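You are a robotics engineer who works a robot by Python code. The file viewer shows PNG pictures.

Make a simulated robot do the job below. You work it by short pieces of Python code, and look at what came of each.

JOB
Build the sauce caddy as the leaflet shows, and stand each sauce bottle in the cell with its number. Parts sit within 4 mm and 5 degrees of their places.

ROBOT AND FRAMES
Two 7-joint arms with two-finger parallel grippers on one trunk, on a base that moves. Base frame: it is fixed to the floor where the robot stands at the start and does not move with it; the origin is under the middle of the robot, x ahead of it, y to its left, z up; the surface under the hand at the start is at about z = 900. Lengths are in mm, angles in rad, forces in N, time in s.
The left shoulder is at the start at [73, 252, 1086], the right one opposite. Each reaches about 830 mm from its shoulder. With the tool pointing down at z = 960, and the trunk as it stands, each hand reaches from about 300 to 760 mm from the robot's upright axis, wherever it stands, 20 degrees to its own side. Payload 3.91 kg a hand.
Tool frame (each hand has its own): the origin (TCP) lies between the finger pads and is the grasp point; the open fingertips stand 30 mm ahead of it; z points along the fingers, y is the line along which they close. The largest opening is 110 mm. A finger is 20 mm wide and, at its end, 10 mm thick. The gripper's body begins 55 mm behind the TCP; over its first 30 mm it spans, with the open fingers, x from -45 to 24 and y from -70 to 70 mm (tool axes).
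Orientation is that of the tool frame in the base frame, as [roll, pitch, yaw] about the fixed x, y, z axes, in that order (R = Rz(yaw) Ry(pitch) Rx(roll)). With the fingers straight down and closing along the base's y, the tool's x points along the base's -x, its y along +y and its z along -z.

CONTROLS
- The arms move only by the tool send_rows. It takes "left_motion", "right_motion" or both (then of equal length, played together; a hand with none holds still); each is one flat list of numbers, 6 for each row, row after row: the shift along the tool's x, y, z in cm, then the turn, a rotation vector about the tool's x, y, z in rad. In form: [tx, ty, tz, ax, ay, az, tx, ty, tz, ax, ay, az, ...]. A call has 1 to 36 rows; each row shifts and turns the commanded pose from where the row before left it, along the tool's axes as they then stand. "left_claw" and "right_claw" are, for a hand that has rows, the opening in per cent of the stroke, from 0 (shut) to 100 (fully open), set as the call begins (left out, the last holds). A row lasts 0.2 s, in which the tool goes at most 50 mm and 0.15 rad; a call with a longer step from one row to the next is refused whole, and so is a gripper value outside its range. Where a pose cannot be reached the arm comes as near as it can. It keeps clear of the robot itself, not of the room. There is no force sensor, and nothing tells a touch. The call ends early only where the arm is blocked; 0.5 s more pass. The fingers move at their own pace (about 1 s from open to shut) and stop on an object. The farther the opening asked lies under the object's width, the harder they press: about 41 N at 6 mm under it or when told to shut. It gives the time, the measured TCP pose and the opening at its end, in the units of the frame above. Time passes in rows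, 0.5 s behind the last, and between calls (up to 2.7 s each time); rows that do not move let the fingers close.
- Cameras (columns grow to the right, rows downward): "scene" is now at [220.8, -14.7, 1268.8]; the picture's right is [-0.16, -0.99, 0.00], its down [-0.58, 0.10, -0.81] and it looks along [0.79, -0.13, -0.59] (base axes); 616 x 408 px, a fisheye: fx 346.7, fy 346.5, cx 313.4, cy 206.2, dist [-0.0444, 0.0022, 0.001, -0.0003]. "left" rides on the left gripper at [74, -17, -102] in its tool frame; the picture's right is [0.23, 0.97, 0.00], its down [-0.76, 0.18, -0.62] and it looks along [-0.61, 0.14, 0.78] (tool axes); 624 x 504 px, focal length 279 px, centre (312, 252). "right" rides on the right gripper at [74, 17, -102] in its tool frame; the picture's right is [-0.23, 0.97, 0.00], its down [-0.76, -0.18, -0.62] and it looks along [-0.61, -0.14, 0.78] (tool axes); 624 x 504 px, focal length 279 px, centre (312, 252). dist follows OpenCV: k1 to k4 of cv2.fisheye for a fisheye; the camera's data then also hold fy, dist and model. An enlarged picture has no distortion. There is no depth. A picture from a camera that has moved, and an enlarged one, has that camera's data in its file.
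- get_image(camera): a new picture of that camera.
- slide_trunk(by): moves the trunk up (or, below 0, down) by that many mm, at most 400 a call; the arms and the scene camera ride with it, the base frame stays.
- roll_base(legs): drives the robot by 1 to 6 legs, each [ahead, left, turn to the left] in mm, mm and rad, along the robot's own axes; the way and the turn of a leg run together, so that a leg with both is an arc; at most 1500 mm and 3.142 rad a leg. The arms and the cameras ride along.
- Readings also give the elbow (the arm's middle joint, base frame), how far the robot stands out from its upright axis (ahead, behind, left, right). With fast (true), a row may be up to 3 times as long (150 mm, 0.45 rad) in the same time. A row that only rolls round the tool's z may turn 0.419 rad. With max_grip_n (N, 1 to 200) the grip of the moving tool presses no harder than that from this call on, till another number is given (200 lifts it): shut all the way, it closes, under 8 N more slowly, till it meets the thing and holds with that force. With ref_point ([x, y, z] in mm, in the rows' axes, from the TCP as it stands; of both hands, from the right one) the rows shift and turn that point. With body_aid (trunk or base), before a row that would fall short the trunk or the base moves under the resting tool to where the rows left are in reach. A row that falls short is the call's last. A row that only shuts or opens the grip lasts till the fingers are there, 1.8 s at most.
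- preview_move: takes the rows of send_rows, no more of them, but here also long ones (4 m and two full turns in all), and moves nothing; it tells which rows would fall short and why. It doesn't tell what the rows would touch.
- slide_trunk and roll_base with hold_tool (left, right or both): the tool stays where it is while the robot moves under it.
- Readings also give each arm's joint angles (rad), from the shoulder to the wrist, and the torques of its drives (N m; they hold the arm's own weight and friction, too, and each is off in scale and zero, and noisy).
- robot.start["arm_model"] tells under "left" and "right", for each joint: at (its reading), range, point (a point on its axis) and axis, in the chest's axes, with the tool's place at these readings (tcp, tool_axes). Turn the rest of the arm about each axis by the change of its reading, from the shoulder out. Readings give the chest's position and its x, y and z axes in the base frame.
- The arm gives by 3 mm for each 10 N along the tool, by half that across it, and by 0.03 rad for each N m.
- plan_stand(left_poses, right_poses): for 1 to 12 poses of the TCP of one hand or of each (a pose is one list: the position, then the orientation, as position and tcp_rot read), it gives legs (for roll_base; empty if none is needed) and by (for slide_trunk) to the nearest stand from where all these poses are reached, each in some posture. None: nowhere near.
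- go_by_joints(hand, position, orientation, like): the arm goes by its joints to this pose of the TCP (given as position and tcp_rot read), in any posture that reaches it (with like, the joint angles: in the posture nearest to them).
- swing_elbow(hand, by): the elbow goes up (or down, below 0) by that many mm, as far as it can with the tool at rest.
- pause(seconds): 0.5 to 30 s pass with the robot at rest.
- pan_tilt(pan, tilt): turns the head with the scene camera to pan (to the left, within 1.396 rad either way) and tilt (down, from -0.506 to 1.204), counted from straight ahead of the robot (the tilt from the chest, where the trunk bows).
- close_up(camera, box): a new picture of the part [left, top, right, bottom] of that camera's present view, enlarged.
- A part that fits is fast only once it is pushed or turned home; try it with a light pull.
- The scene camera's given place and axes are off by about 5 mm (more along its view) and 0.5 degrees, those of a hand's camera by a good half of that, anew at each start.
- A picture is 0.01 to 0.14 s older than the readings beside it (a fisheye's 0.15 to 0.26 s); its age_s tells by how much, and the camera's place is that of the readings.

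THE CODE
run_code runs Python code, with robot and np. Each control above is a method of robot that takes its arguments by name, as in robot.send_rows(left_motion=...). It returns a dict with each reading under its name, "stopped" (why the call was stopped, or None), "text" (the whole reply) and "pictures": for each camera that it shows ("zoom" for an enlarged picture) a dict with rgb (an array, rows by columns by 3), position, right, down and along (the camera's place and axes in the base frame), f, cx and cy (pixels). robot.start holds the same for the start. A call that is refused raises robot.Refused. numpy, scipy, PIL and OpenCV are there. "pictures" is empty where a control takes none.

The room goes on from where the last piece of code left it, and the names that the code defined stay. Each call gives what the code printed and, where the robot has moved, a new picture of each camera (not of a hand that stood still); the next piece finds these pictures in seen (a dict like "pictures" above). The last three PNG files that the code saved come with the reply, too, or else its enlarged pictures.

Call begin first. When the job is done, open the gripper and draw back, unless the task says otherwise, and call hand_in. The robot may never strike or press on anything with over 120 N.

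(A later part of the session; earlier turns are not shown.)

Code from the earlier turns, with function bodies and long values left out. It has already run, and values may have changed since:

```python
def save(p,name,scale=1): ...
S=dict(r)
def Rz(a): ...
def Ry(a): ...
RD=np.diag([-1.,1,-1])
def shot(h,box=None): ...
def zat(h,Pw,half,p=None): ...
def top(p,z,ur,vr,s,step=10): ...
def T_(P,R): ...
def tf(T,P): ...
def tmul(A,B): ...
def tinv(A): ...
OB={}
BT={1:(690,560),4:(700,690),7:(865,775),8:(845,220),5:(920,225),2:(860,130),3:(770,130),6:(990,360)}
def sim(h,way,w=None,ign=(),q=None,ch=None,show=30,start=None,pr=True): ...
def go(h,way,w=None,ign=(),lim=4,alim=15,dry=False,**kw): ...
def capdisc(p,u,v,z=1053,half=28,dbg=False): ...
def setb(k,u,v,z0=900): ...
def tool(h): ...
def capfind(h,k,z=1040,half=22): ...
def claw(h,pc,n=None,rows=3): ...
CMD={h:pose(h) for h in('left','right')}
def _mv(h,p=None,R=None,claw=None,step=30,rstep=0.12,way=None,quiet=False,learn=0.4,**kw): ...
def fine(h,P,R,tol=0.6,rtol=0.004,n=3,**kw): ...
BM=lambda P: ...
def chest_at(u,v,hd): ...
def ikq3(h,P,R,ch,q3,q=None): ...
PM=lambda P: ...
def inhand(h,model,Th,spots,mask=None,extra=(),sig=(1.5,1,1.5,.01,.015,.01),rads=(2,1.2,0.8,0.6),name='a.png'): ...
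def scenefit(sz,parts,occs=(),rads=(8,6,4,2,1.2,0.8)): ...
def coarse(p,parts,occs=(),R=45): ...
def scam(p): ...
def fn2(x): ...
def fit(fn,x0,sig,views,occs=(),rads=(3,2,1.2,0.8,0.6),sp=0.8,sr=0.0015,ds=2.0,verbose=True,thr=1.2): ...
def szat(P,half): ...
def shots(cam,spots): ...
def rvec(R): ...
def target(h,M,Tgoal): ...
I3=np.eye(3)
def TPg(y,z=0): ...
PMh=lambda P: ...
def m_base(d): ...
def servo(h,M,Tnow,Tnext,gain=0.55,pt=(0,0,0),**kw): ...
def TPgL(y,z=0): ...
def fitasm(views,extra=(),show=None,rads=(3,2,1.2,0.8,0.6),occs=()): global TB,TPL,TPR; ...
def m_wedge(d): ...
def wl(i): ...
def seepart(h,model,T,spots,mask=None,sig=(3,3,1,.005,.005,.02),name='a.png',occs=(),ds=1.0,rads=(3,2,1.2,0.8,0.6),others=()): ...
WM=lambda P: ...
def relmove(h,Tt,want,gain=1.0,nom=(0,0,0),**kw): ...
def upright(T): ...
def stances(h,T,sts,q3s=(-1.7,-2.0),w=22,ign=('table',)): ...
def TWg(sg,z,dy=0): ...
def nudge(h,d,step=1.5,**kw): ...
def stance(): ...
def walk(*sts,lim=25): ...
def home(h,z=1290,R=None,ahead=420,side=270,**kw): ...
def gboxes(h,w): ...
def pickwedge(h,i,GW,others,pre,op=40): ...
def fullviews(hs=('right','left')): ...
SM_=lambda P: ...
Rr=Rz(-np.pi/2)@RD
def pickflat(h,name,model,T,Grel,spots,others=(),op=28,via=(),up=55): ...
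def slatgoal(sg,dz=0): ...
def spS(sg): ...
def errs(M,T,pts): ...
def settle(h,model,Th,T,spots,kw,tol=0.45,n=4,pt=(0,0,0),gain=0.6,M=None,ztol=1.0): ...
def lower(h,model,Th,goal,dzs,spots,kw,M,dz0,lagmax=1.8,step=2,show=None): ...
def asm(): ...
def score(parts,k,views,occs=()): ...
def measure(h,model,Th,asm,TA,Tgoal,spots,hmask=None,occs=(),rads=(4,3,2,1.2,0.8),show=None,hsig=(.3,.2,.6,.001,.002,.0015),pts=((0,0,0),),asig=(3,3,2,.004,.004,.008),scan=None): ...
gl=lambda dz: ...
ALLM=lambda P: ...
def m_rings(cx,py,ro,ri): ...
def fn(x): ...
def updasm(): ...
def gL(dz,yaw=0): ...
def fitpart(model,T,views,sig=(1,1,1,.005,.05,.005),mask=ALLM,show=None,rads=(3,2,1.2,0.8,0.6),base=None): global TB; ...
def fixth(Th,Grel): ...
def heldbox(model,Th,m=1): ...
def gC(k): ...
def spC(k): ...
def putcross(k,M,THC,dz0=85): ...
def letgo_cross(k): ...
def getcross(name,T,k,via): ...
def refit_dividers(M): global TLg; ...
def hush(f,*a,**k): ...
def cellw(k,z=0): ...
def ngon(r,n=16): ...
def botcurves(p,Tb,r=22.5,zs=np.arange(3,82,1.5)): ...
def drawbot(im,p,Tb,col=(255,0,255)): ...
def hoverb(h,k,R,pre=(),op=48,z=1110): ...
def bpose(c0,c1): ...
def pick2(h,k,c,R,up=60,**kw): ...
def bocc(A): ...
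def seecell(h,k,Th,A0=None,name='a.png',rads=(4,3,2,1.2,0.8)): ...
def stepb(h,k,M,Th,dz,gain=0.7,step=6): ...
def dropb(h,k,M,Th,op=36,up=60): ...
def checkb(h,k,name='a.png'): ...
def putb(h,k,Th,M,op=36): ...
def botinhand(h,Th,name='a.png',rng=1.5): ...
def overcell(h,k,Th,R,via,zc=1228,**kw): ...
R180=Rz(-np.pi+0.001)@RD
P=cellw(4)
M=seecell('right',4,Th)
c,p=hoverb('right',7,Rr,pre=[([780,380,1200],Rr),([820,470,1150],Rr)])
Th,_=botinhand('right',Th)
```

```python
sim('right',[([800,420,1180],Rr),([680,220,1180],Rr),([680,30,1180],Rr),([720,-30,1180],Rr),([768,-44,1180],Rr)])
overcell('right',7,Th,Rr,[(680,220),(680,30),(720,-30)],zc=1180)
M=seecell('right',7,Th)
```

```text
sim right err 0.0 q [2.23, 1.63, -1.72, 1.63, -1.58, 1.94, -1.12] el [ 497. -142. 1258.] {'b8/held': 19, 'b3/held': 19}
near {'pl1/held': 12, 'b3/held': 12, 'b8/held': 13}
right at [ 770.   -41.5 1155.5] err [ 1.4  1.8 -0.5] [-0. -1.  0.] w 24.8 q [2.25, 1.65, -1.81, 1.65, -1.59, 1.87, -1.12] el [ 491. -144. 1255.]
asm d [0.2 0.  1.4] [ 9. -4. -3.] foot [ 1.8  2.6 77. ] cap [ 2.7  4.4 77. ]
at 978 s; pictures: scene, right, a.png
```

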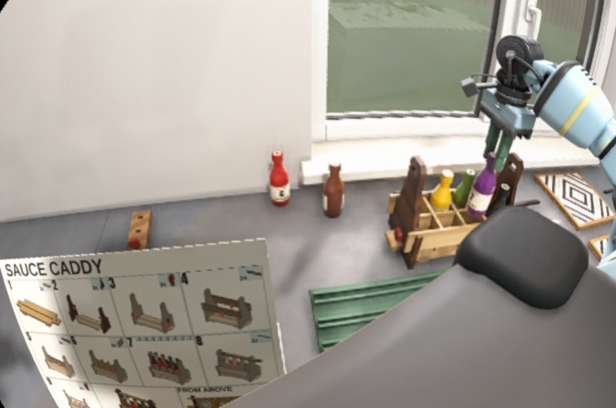

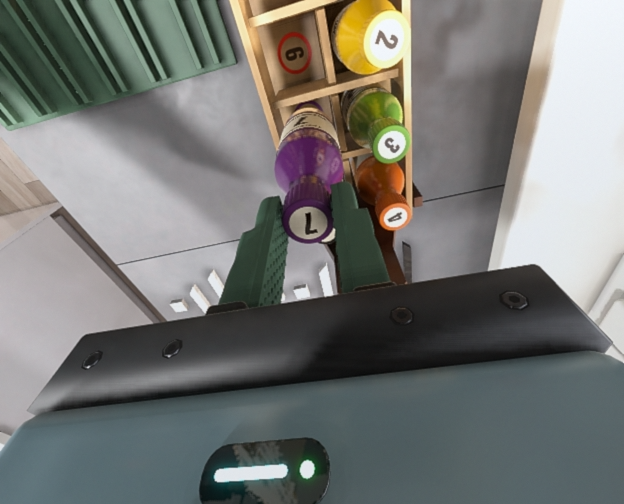

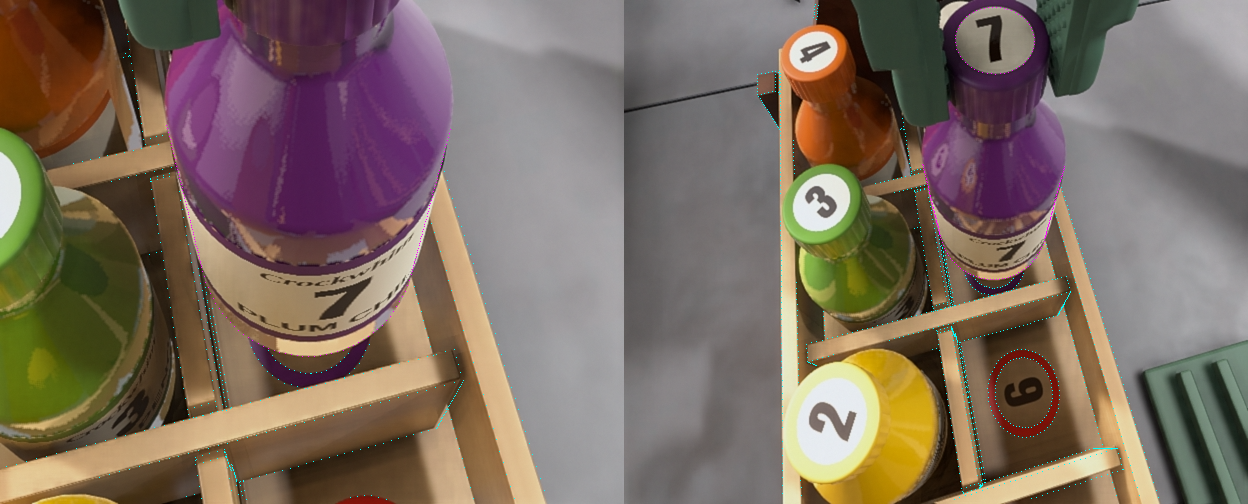

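```python
putb('right',7,Th,M)
```

```text
asm d [-1.1 -1.6  1.1] [ 9. -2. -4.] foot [-0.   1.2 74.3] cap [ 0.7  1.8 74.3]
asm d [-0.6 -2.   1.1] [ 8. -3. -3.] foot [ 0.3  0.4 48.1] cap [ 0.8  1.1 48.1]
cap shift [0. 0.] bottom shift [0. 0.] cap [-0.3  0.2 13.3] bottom [ -0.8  -0.2 153.3]
asm d [-0.7 -1.7 -0.6] [10. -2. -3.] foot [-1.1 -0.1  6.6] cap [-0.5  0.4  6.6]
down [ 767.2  -45.6 1077.8] [ 766.9  -45.5 1077.9]
right width 39.6
bottle 7 cap off [0.2 2.6] 9.0 12.2
at 987 s; pictures: scene, right, b.png, m.png, a.png
```

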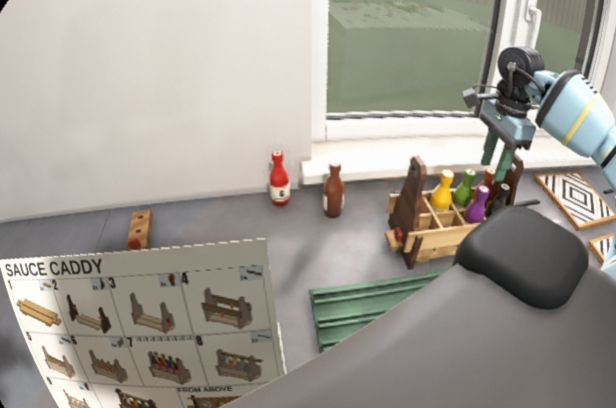

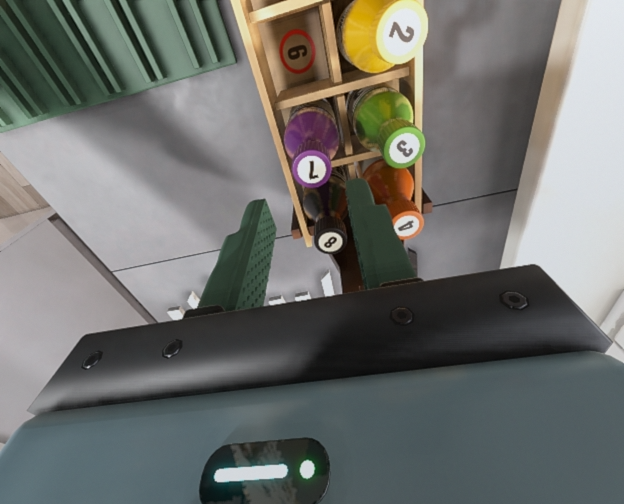

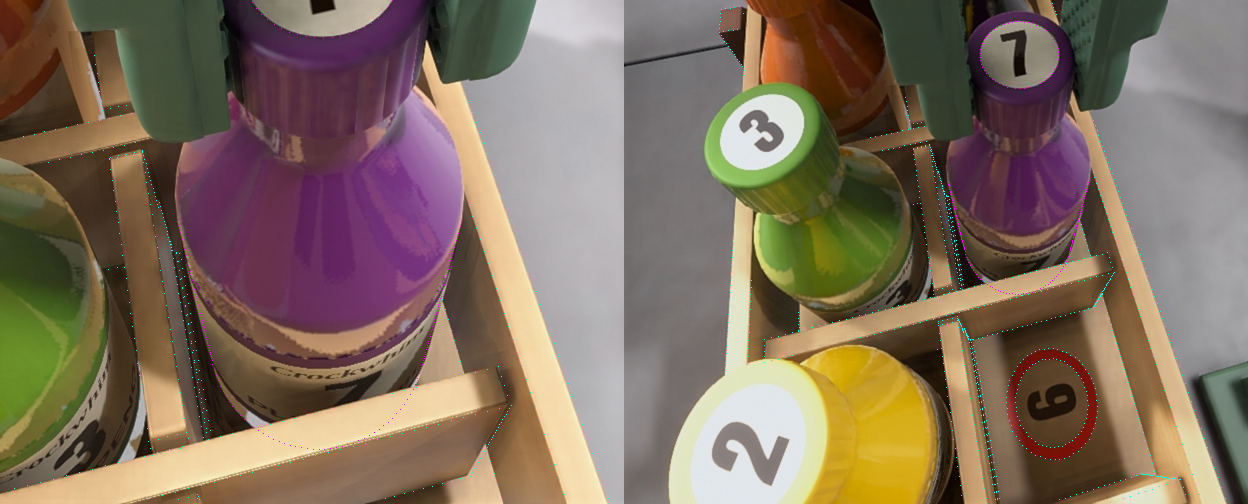

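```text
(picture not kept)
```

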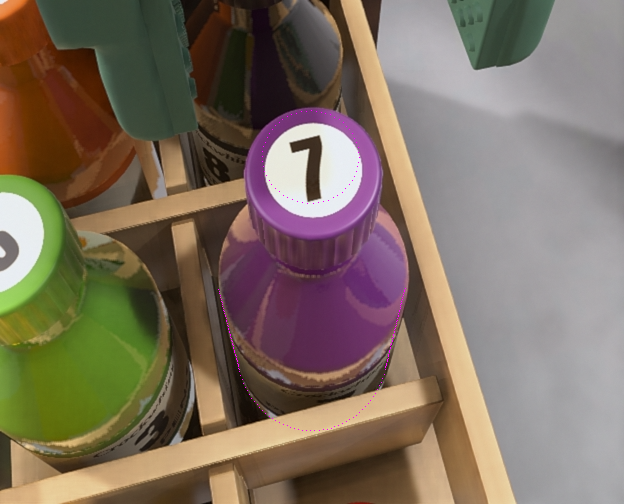

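```python
R6=Rz(-0.15)@RD@Ry(-0.4)
def G6(c): return np.array([c[0],c[1],1032.5])-20*R6[:,2]
way=[([768,-40,1200],Rr),([700,200,1220],Rr),([820,330,1180],Rz(-0.6)@RD@Ry(-0.3)),(G6(BT[6])-60*R6[:,2],R6)]
sim('right',way+[(G6(BT[6]),R6)],w=53)
go('right',way,claw=48)
c,p=capfind('right',6); Tb=T_([c[0],c[1],900],I3); q=zat('right',[c[0],c[1],985],110)
save(np.hstack([drawbot(x['rgb'].copy(),x,Tb)[::-1,::-1] for x in(p,q)]),'a.png')
```

```text
sim right err 0.0 q [1.76, 0.54, -1.8, 0.96, -1.77, 1.23, -2.05] el [ 676.  153. 1265.] {'b6/finger': 14, 'wall/finger': 25, 'wall/body': 26}
right at [ 948.   356.5 1105.2] err [-0.2  0.6 -0.9] [-1. -1.  4.] w 52.9 q [1.86, 0.59, -1.81, 1.11, -1.75, 1.32, -1.99] el [ 673.  134. 1299.]
cap 6 [ 979.2  351.2 1040. ] 9.0 12.2
at 994 s; pictures: scene, right, a.png
```

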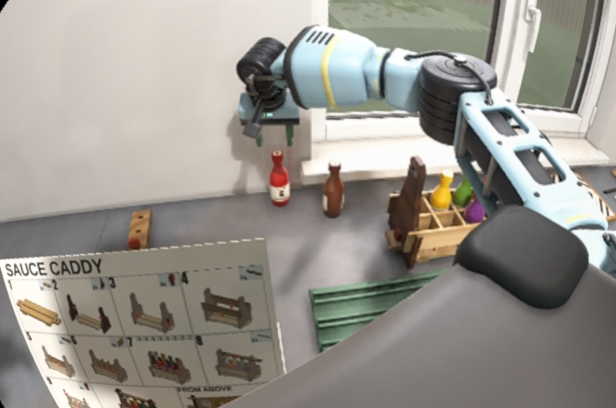

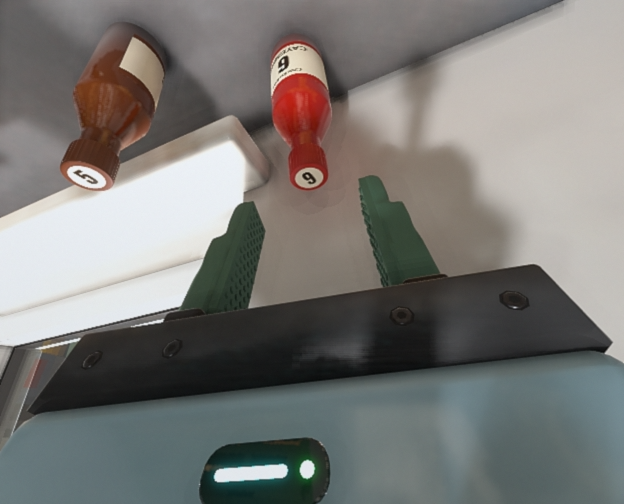

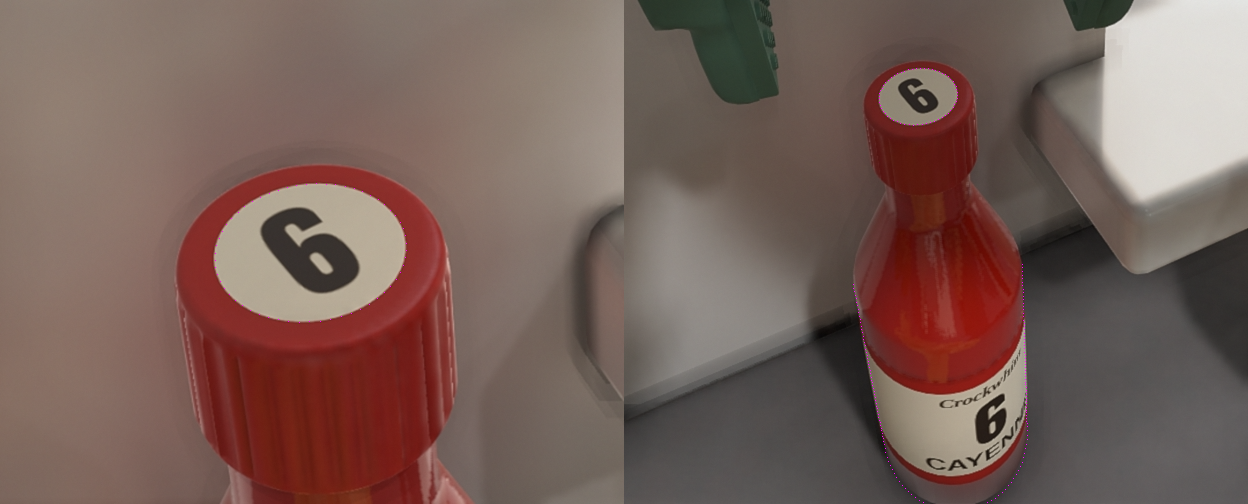

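```python
G=G6(c); go('right',(G-25*R6[:,2],R6),quiet=True); fine('right',G-25*R6[:,2],R6,n=1)
go('right',(G,R6),step=10); claw('right',0,30); assert 22<S['right_width']<28
Tt=tool('right'); del OB['b6']
_mv('right',G+[0,0,20],R6,step=8,quiet=True)
go('right',(G+[-150,10,20],R6),step=20)
q=shot('right'); Th=tmul(tinv(Tt),T_([c[0],c[1],900],I3)); q=zat('right',tf(tmul(q['tool'],Th),[0,0,70]),110)
save(drawbot(q['rgb'].copy(),q,tmul(q['tool'],Th))[::-1,::-1],'a.png'); print(tmul(q['tool'],Th),Tt[0])
```

```text
fine err [ 0.28  0.26 -0.16] [-1.1 -0.   3.3]
near {'b6/finger': 13}
right at [ 972.5  352.6 1049.9] err [ 1.   0.3 -1.1] [-0.  0. -6.] w 52.9 q [1.75, 0.53, -1.81, 0.94, -1.76, 1.22, -2.05] el [ 677.  156. 1266.]
right width 24.8
right at [ 821.8  362.3 1069.3] err [ 0.3 -0.1 -1.7] [-0. -0.  4.] w 24.8 q [1.89, 0.76, -1.87, 1.73, -1.87, 1.39, -1.53] el [ 667.   82. 1297.]
(array([828.61, 361.25, 919.64]), array([[ 1.  , -0.01, -0.  ],
       [ 0.01,  1.  , -0.  ],
       [ 0.  ,  0.  ,  1.  ]])) [ 972.45  352.28 1049.62]
at 1001 s; pictures: scene, right, a.png
```

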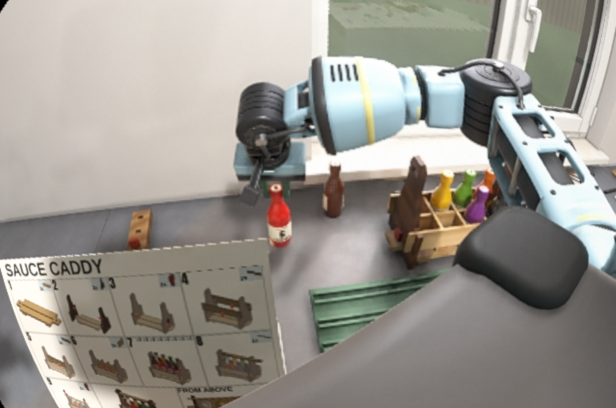

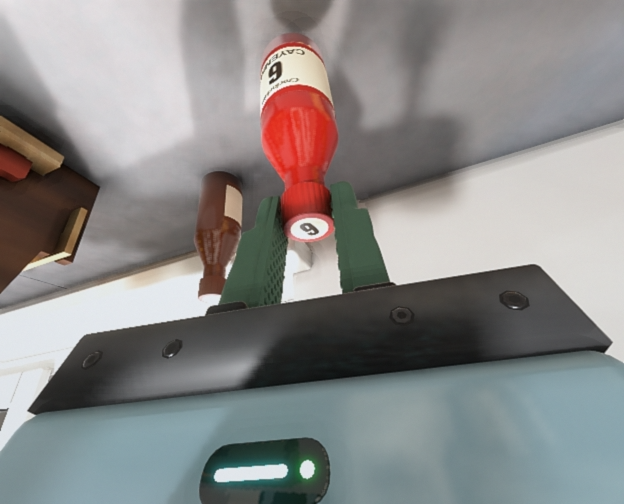

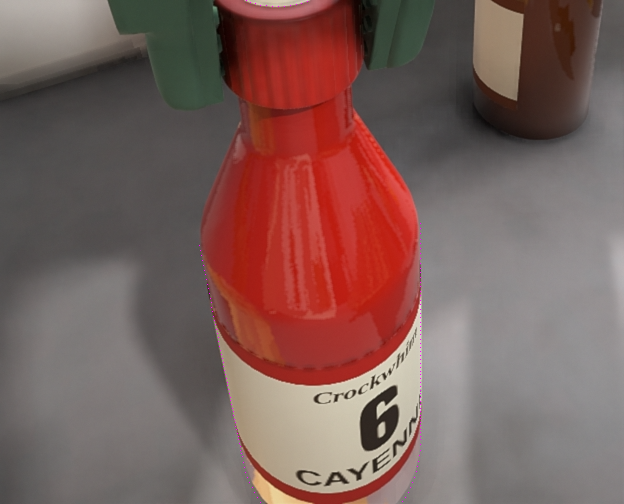

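```python
dz=tmul(tool('right'),Th)[0][2]-900
nudge('right',[0,0,-(dz-4)],step=6,quiet=True); dz=tmul(tool('right'),Th)[0][2]-900; nudge('right',[0,0,-dz-0.9],step=2)
B=tmul(tool('right'),Th); claw('right',48,rows=4); setb(6,B[0][0],B[0][1])
go('right',(CMD['right'][0]+[-10,0,75],R6),step=15,quiet=True)
c,p=hoverb('right',6,Rr,z=1115)
Th=pick2('right',6,c,Rr); Th,_=botinhand('right',Th)
```

```text
right at [ 822.7  362.6 1050.3] err [1.1 0.3 1. ] [-2. -1.  3.] w 24.8 q [1.88, 0.74, -1.9, 1.72, -1.89, 1.35, -1.51] el [ 669.   83. 1290.]
right width 53.0
near {'b6/finger': 13}
cap 6 [ 827.67  360.44 1040.  ] 9.0 12.2
fine err [ 0.31  0.43 -0.1 ] [ 2.9 -0.5  1.7]
near {'b6/finger': 13}
right at [ 828.5  359.6 1052.4] err [ 0.8 -0.8  0.4] [4. 0. 2.] w 53.0 q [1.8, 0.71, -1.76, 1.4, -1.48, 1.45, -0.45] el [ 670.   96. 1276.]
right width 24.5
cap shift [-0.5   0.25] bottom shift [-1.  0.] cap [ 1.   0.2 12.6] bottom [  0.6   0.2 152.6]
at 1015 s; pictures: scene, right, a.png
```

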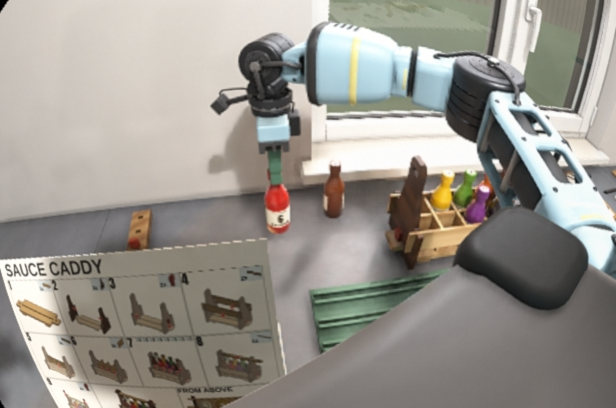

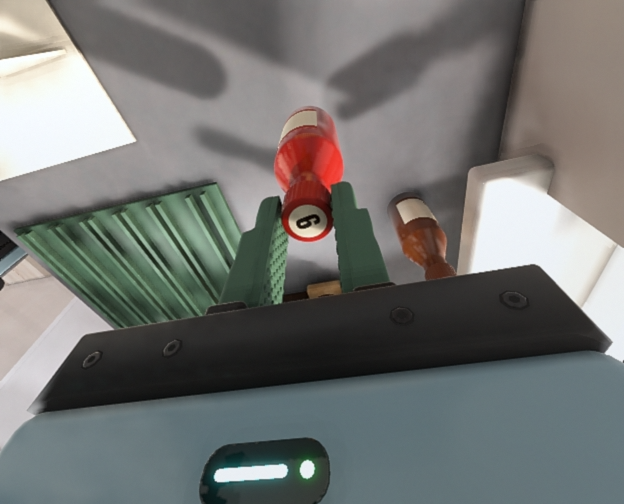

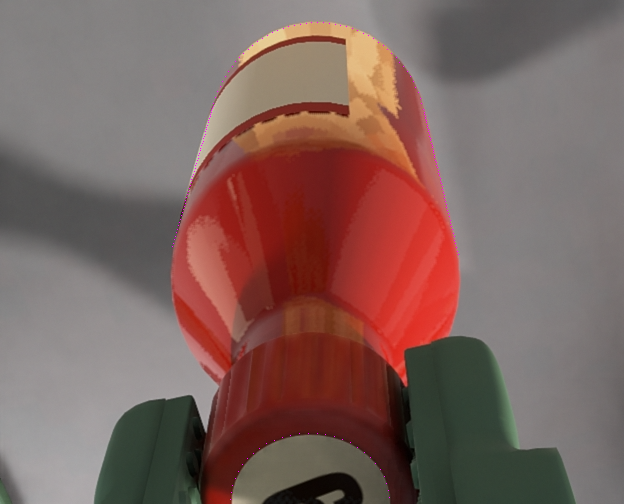

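```python
overcell('right',6,Th,Rr,[(680,220),(680,40),(720,16)],zc=1180)
M=seecell('right',6,Th)
```

```text
near {'pl1/held': 12, 'b2/held': 13, 'b7/held': 12}
right at [ 766.4   13.4 1156. ] err [-1.   0.2 -0. ] [-4. -0.  3.] w 24.5 q [1.98, 1.58, -1.57, 1.75, -1.53, 1.84, -0.95] el [ 508. -137. 1265.]
asm d [-0.3 -1.  -0.9] [19. -4. -3.] foot [-0.3  2.5 79.6] cap [ 0.3  6.2 79.6]
at 1021 s; pictures: scene, right, a.png
```

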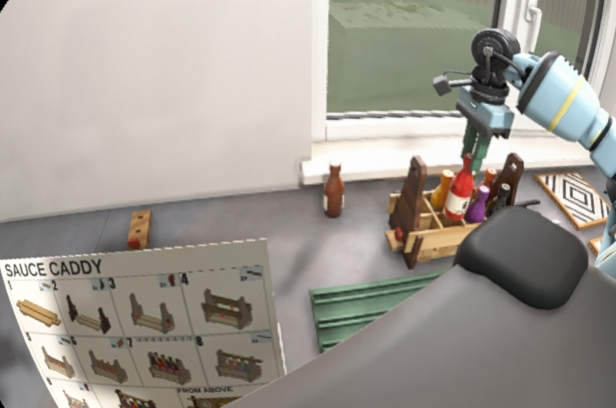

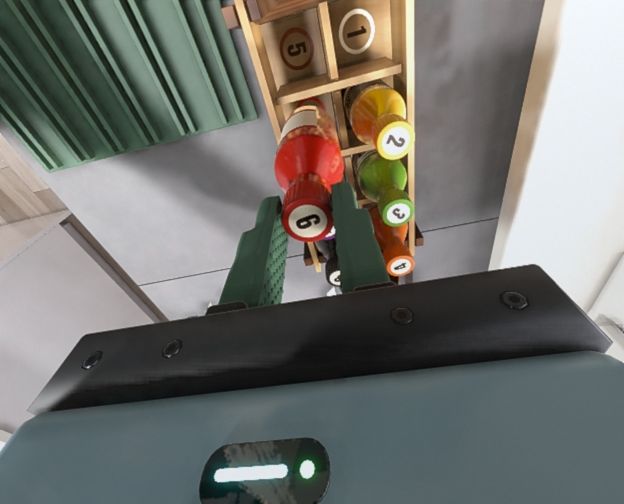

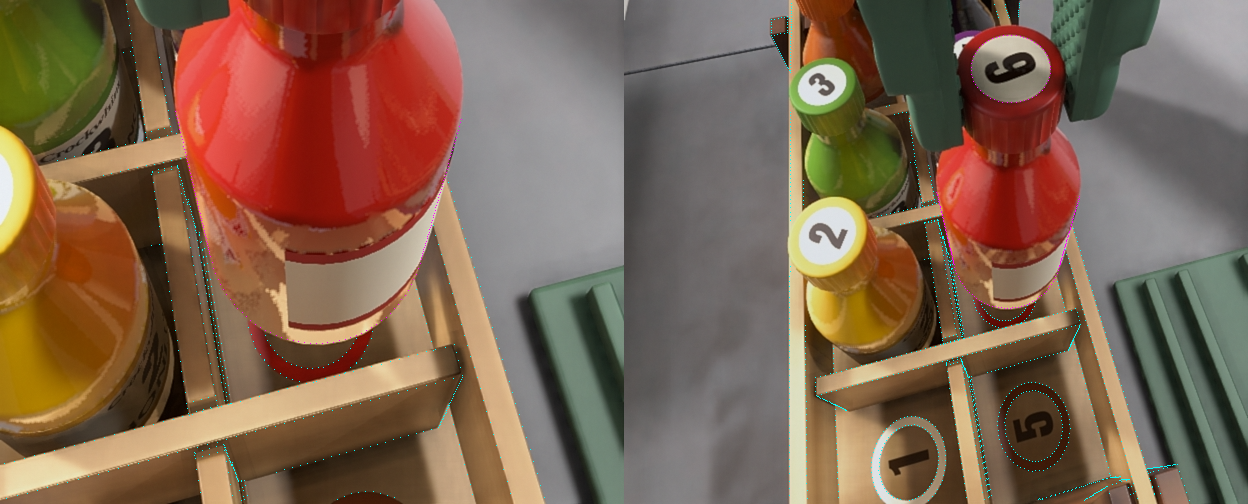

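```python
putb('right',6,Th,M)
```

```text
asm d [-0.4  0.1 -1. ] [20. -4. -3.] foot [ 1.  -0.4 73.7] cap [ 1.6  2.  73.7]
asm d [-0.5 -0.9 -0.3] [18. -3. -3.] foot [ 1.   0.8 48.4] cap [ 1.2  1.9 48.4]
cap shift [0. 0.] bottom shift [0. 0.] cap [ 1.   0.2 12.6] bottom [  0.6   0.2 152.6]
asm d [-0.4 -1.  -0.5] [12. -2. -2.] foot [-0.3  0.5  6.9] cap [-0.2  0.7  6.9]
down [ 766.2    9.7 1075.5] [ 767.3    9.3 1076.1]
right width 39.6
bottle 6 cap off [0.8 2.2] 9.0 12.2
at 1030 s; pictures: scene, right, b.png, m.png, a.png
```

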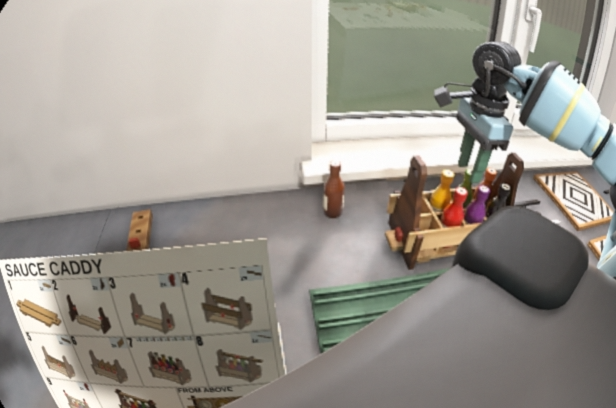

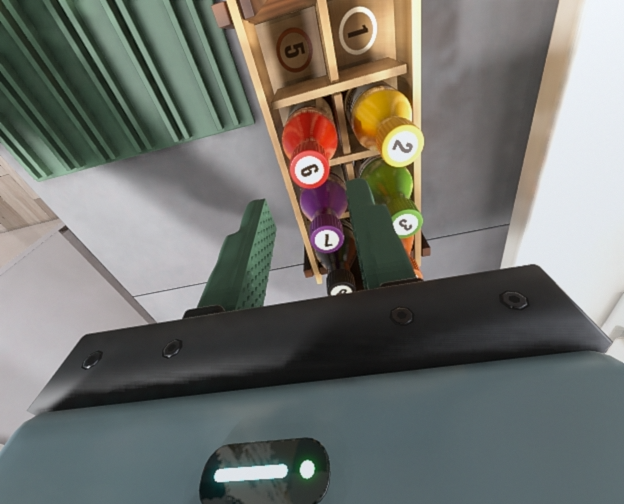

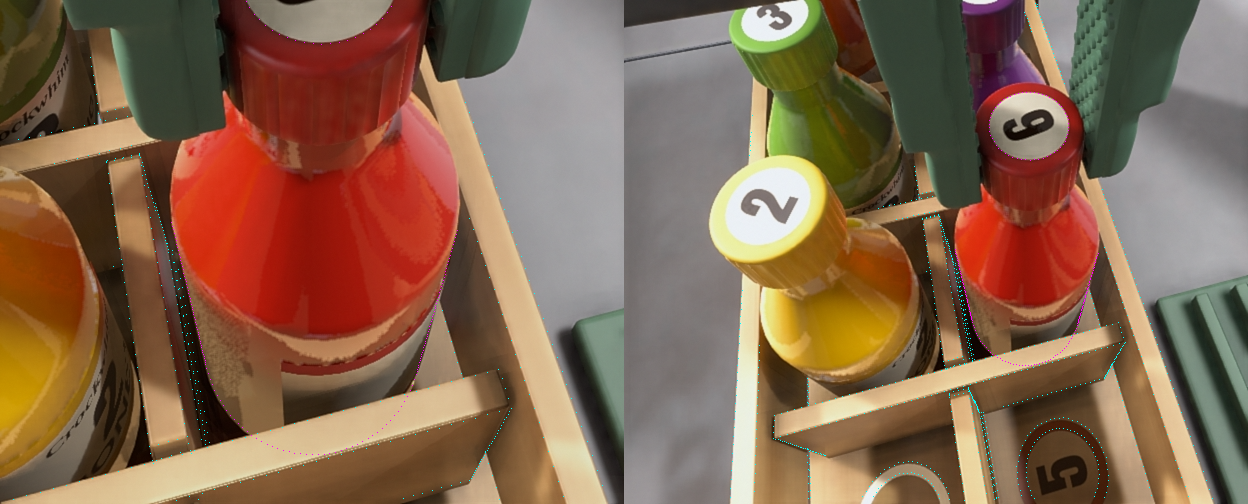

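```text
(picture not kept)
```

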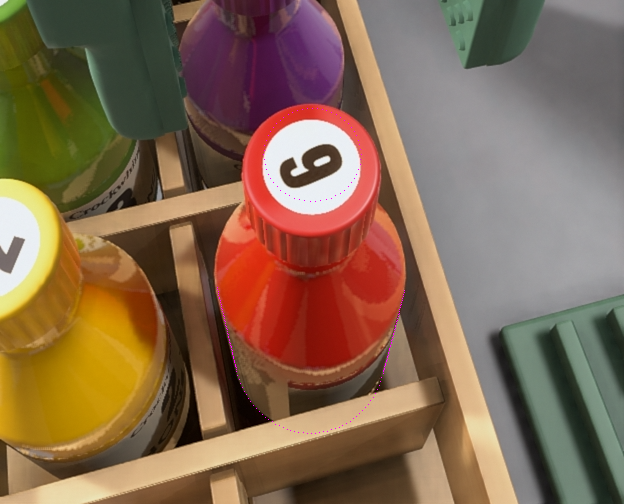

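```python
R270=Rz(np.pi/2)@RD
way=[([768,14,1200],Rr),([720,200,1230],Rr),([740,420,1230],Rz(-2.3)@RD),([700,560,1210],R180),([*BT[1],1110],R180)]
sim('right',way+[([*BT[1],1052],R180)],w=53)
go('right',way,claw=48)
p=zat('right',[*BT[1],1040],45); c,r_,sc=capdisc(p,*BT[1],z=1040,half=22); print(c,r_,sc)
save(np.hstack([top(p,1040,(BT[1][0]-20,BT[1][0]+20),(BT[1][1]-20,BT[1][1]+20),12.6,5)[:504,:504],drawbot(p['rgb'].copy(),p,T_([*BT[1],900],I3))]),'a.png')
```

```text
sim right err 0.0 q [1.78, 0.22, -1.72, 1.35, -1.48, 1.45, 1.57] el [ 658.  261. 1275.] {'b1/finger': 14, 'leaflet/fore': 45}
right at [ 687.1  565.6 1109.1] err [-0.1 -0.4 -0.9] [0. 1. 1.] w 52.5 q [1.9, 0.22, -1.73, 1.34, -1.36, 1.5, 1.56] el [ 652.  259. 1312.]
[ 699.24  555.39 1040.  ] 8.6 4.2349187230670156
at 1037 s; pictures: scene, right, a.png
```

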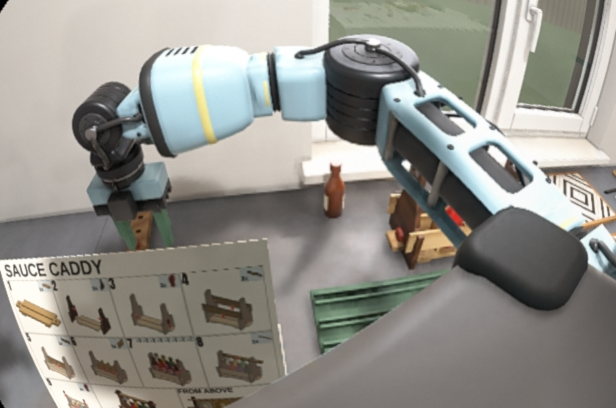

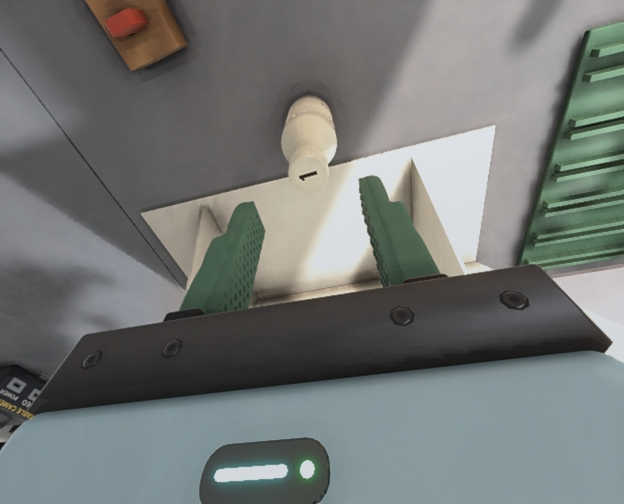

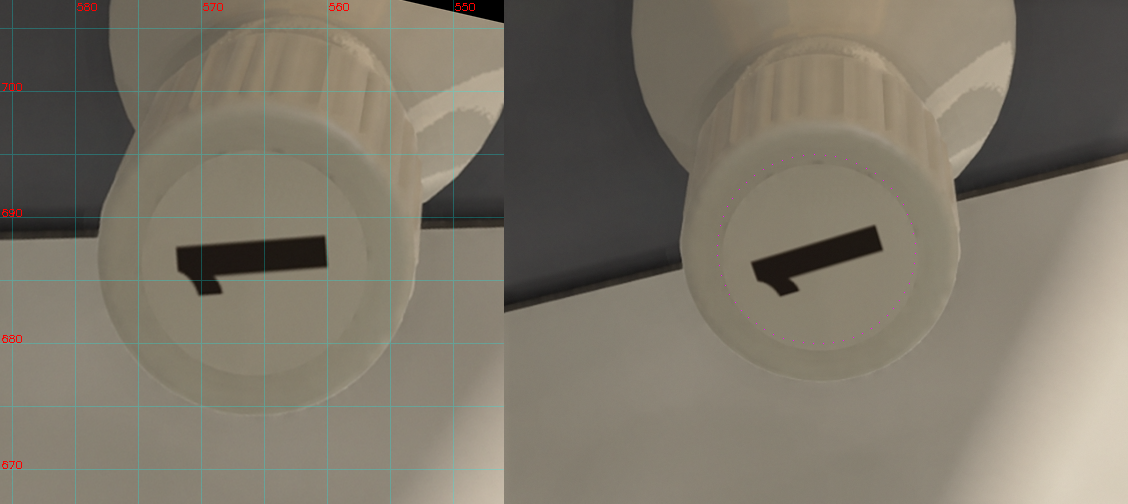

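```python
c=np.array([686.3,565.7,1040])
Th=pick2('right',1,c,R180); Th0=Th; print(Th0[0]); Th,_=botinhand('right',Th)
```

```text
near {'b1/finger': 15}
fine err [ 0.54 -0.95 -0.52] [-1.7  2.4 -0.4]
near {'leaflet/fore': 44, 'b1/finger': 13}
right at [ 686.9  567.4 1052. ] err [ 0.6  1.7 -0. ] [-1.  1. -0.] w 52.5 q [1.82, 0.21, -1.77, 1.35, -1.43, 1.42, 1.57] el [ 656.  261. 1283.]
right width 24.8
[ -0.46   0.   152.08]
cap shift [1.   0.25] bottom shift [-0.5  0.5] cap [ 0.4  0.2 12.1] bottom [  0.    0.8 152.1]
at 1043 s; pictures: scene, right, a.png
```

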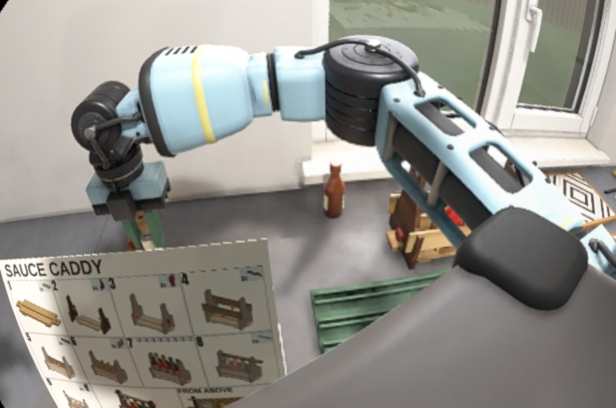

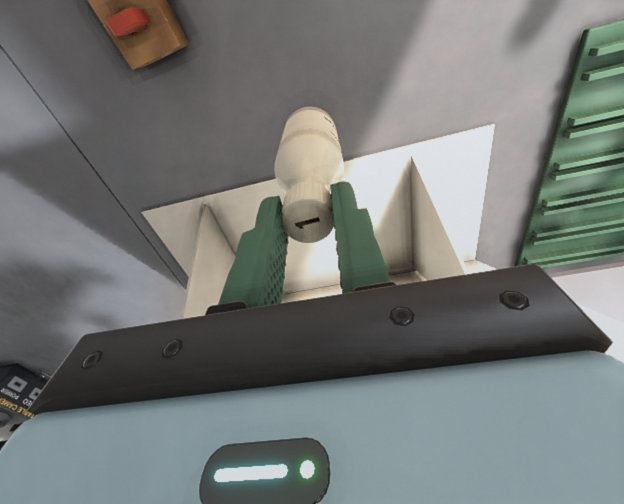

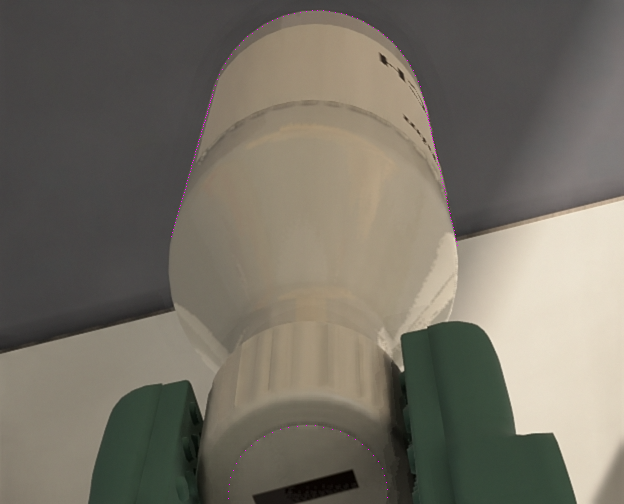

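```python
Ra=Rz(-np.pi-0.7)@RD
way=[([690,566,1190],R180),([750,520,1200],R180),([760,330,1215],R180),([700,200,1228],Ra),([690,70,1228],R270)]
P=cellw(1); sim('right',way+[([P[0],P[1]-11,1228],R270),([P[0],P[1],1076],R270)],ign=('base','pl0','pl2','pl4'))
go('right',way,quiet=True)
overcell('right',1,Th,R270,[(720,62)])
M=seecell('right',1,Th)
```

```text
sim right err 0.038 q [2.45, 1.3, -2.46, 1.6, -1.39, 1.4, 2.22] el [ 565.  -88. 1312.] {'panelL/held': 3, 'b2/held': 7, 'panelL/body': 11, 'panelL/finger': 13, 'wL/held': 15, 'b6/held': 20, 'table/held': 25}
Traceback (most recent call last):
  File "code165", line 4, in <module>
    go('right',way,quiet=True)
    ~~^^^^^^^^^^^^^^^^^^^^^^^^
  File "code33", line 11, in go
    return mv(h,way=way,**kw)
  File "code24", line 13, in mv
    if not t.startswith('every'): raise RuntimeError(t)
                                  ^^^^^^^^^^^^^^^^^^^^^
RuntimeError: right hand would fall short: row 17 (row 17: joint 1, 6 at its end (1 is at the shoulder); short by 11.0 mm and 0.07 rad; another posture of the arm reaches the last pose; with body_aid the robot looks for a place from which the rows are in reach)
at 1043 s; pictures: scene
```

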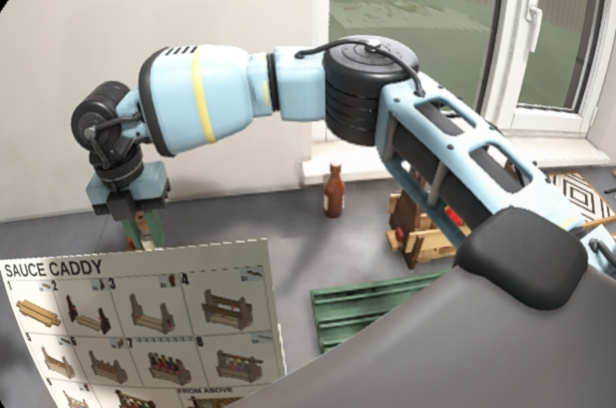

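```python
go('right',[([690,566,1190],R180),([750,520,1200],R180),([760,400,1215],R180)],quiet=True)
walk((226,305,0.3)); print(tool('right')[0])
way=[([705,200,1215],Ra),([705,70,1215],R270)]
sim('right',way+[([P[0],P[1]-11,1228],R270),([P[0],P[1],1076],R270)],ign=('base','pl0','pl2','pl4'))
go('right',way,quiet=True)
overcell('right',1,Th,R270,[(720,62)],zc=1225)
M=seecell('right',1,Th)
```

```text
stance [227.03 308.78   0.3 ]
[ 755.08  248.82 1213.45]
sim right err 0.0 q [1.93, 0.97, -1.87, 1.45, -1.43, 1.47, 2.33] el [ 582. -116. 1293.] {'panelL/held': 3, 'b2/held': 7, 'panelL/body': 11, 'panelL/finger': 13, 'wL/held': 15, 'b6/held': 17, 'table/held': 25}
near {'panelL/held': 13}
near {'panelL/held': 8, 'pl0/held': 12, 'b2/held': 8}
right at [ 824.7   68.1 1157.6] err [-0.9  0.6  1.6] [-1.  3. -3.] w 24.8 q [2.07, 0.97, -1.81, 1.42, -1.39, 1.65, 2.31] el [ 580. -115. 1320.]
asm d [-0.6  0.2  0.9] [ 4.  0. -3.] foot [-1.  -4.2 80. ] cap [-0.1 -3.9 80. ]
at 1055 s; pictures: scene, right, left, a.png
```

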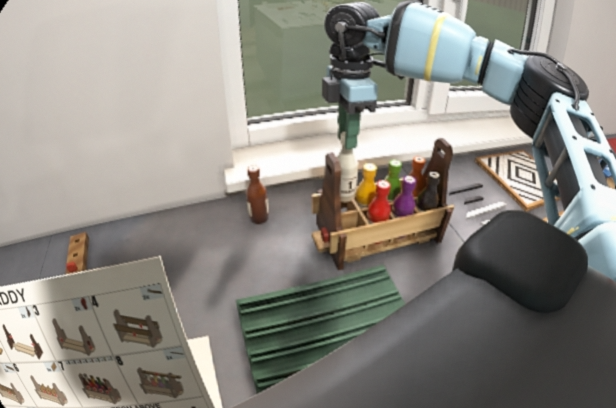

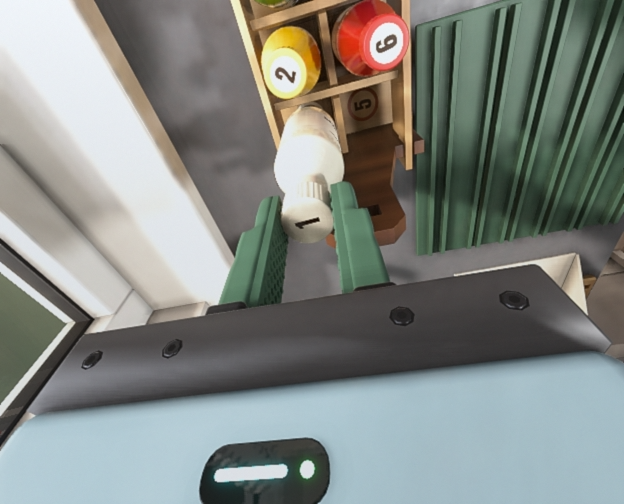

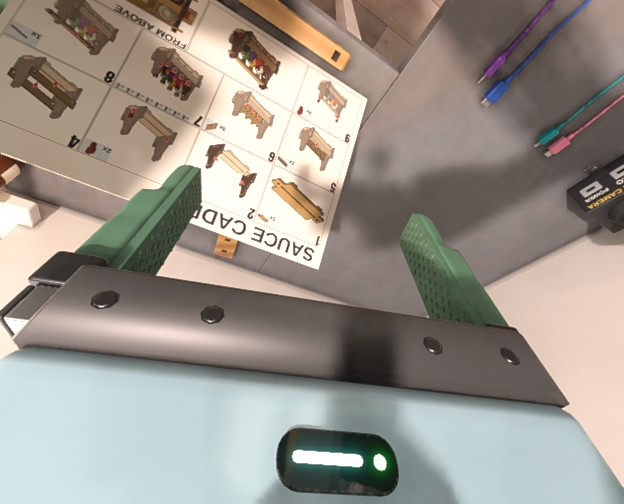

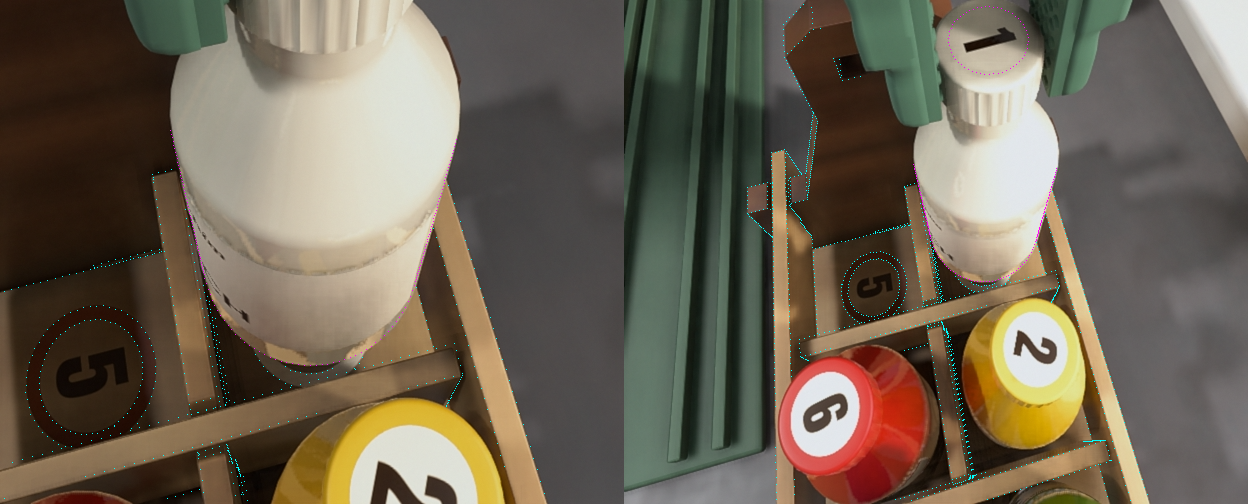

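```python
putb('right',1,Th,M)
```

```text
asm d [-1.   0.1 -0.1] [10. -1. -0.] foot [ 1.6 -1.3 74.1] cap [ 1.3  0.1 74.1]
asm d [-0.9  0.3 -0.1] [10. -1. -1.] foot [ 0.2 -1.2 72.9] cap [-0.1  0.2 72.9]
asm d [-0.8 -0.8  0.1] [ 8.  1. -4.] foot [ 0.4 -0.2 47.2] cap [ 0.5  0.  47.2]
cap shift [0. 0.] bottom shift [0. 0.] cap [ 0.4  0.3 12.1] bottom [  0.    0.8 152.1]
asm d [-0.7 -0.4  0.6] [ 7. -1. -4.] foot [0.6 0.2 7.2] cap [1.  0.4 7.2]
down [ 823.7   71.9 1076.2] [ 825.7   70.8 1076.8]
right width 39.7
bottle 1 cap off [-0.2  1.8] 9.4 4.2
at 1065 s; pictures: scene, right, b.png, m.png, a.png
```

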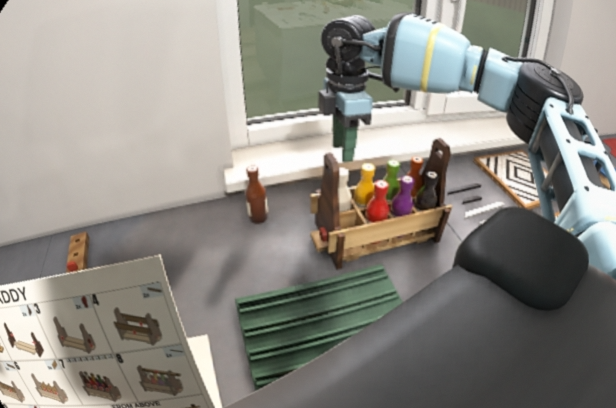

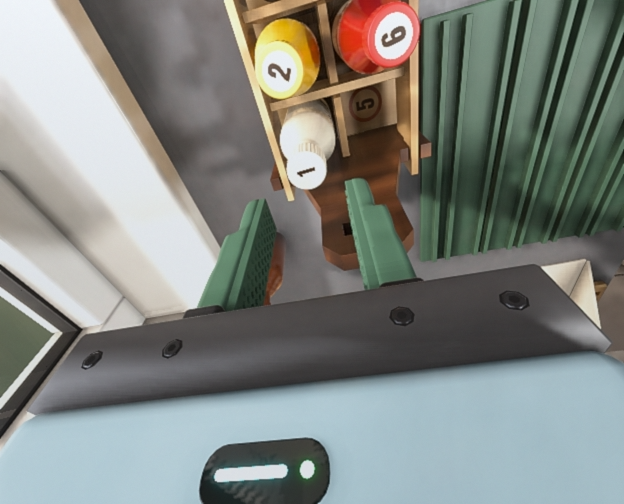

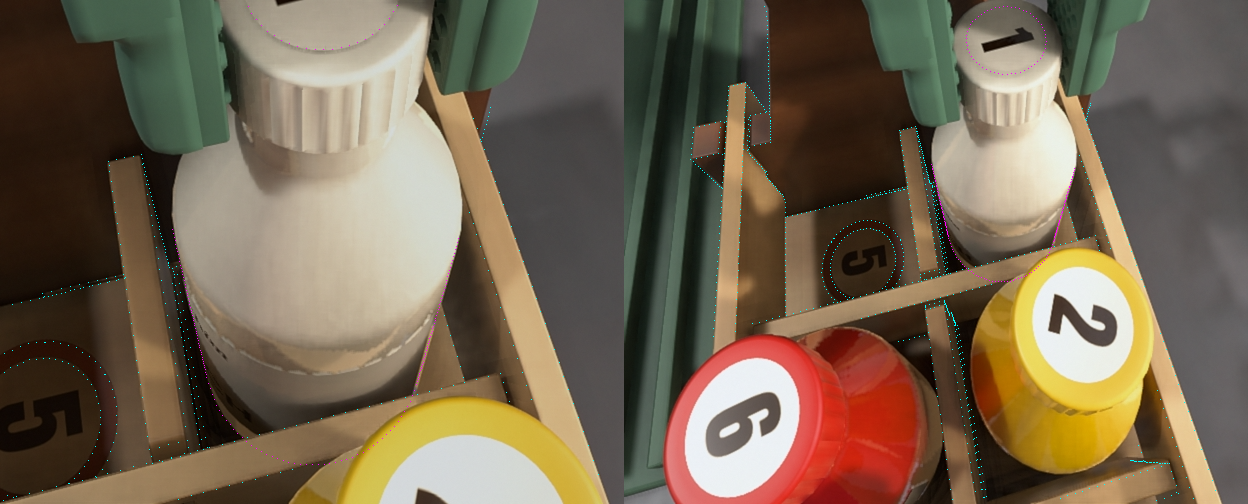

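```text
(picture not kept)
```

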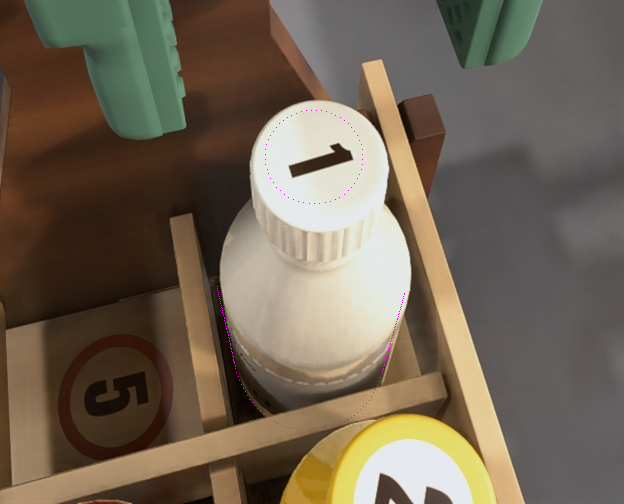

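```python
go('right',[([826,68,1190],R270),([900,220,1190],R270)],quiet=True)
c,p=hoverb('right',5,R270)
Th=pick2('right',5,c,R270); Th,_=botinhand('right',Th,name='b.png')
go('right',([880,232,1180],R270),quiet=True)
overcell('right',5,Th,R270,[(705,210),(700,70),(725,62)],zc=1200)
M=seecell('right',5,Th)
```

```text
cap 5 [ 920.6  232.4 1040. ] 9.0 12.2
near {'b5/finger': 15}
fine err [ 0.55  0.17 -0.31] [-1.6  0.6  3.6]
near {'b5/finger': 13}
right at [ 921.2  231.7 1051.3] err [ 0.6 -0.7 -0.7] [-1.  1.  4.] w 52.5 q [1.74, 0.27, -1.78, 0.48, -1.38, 1.5, 2.07] el [ 639.  111. 1259.]
right width 25.0
cap shift [0.75 0.5 ] bottom shift [-1.  -0.5] cap [ 0.4  0.5 11.2] bottom [ -0.8   0.  151.2]
near {'panelL/held': 14, 'b6/held': 10}
near {'panelL/held': 9, 'pl1/held': 12, 'b6/held': 7, 'b1/held': 13}
right at [ 767.7   66.3 1156. ] err [0.6 0.3 0. ] [-3. -1. -4.] w 25.0 q [2.05, 1.09, -1.77, 1.68, -1.4, 1.66, 2.46] el [ 552. -150. 1314.]
asm d [-0.2  0.1  0.3] [ 8. -3. -1.] foot [ 1.2 -4.4 79.7] cap [ 1.  -3.9 79.7]
at 1081 s; pictures: scene, right, b.png, a.png
```

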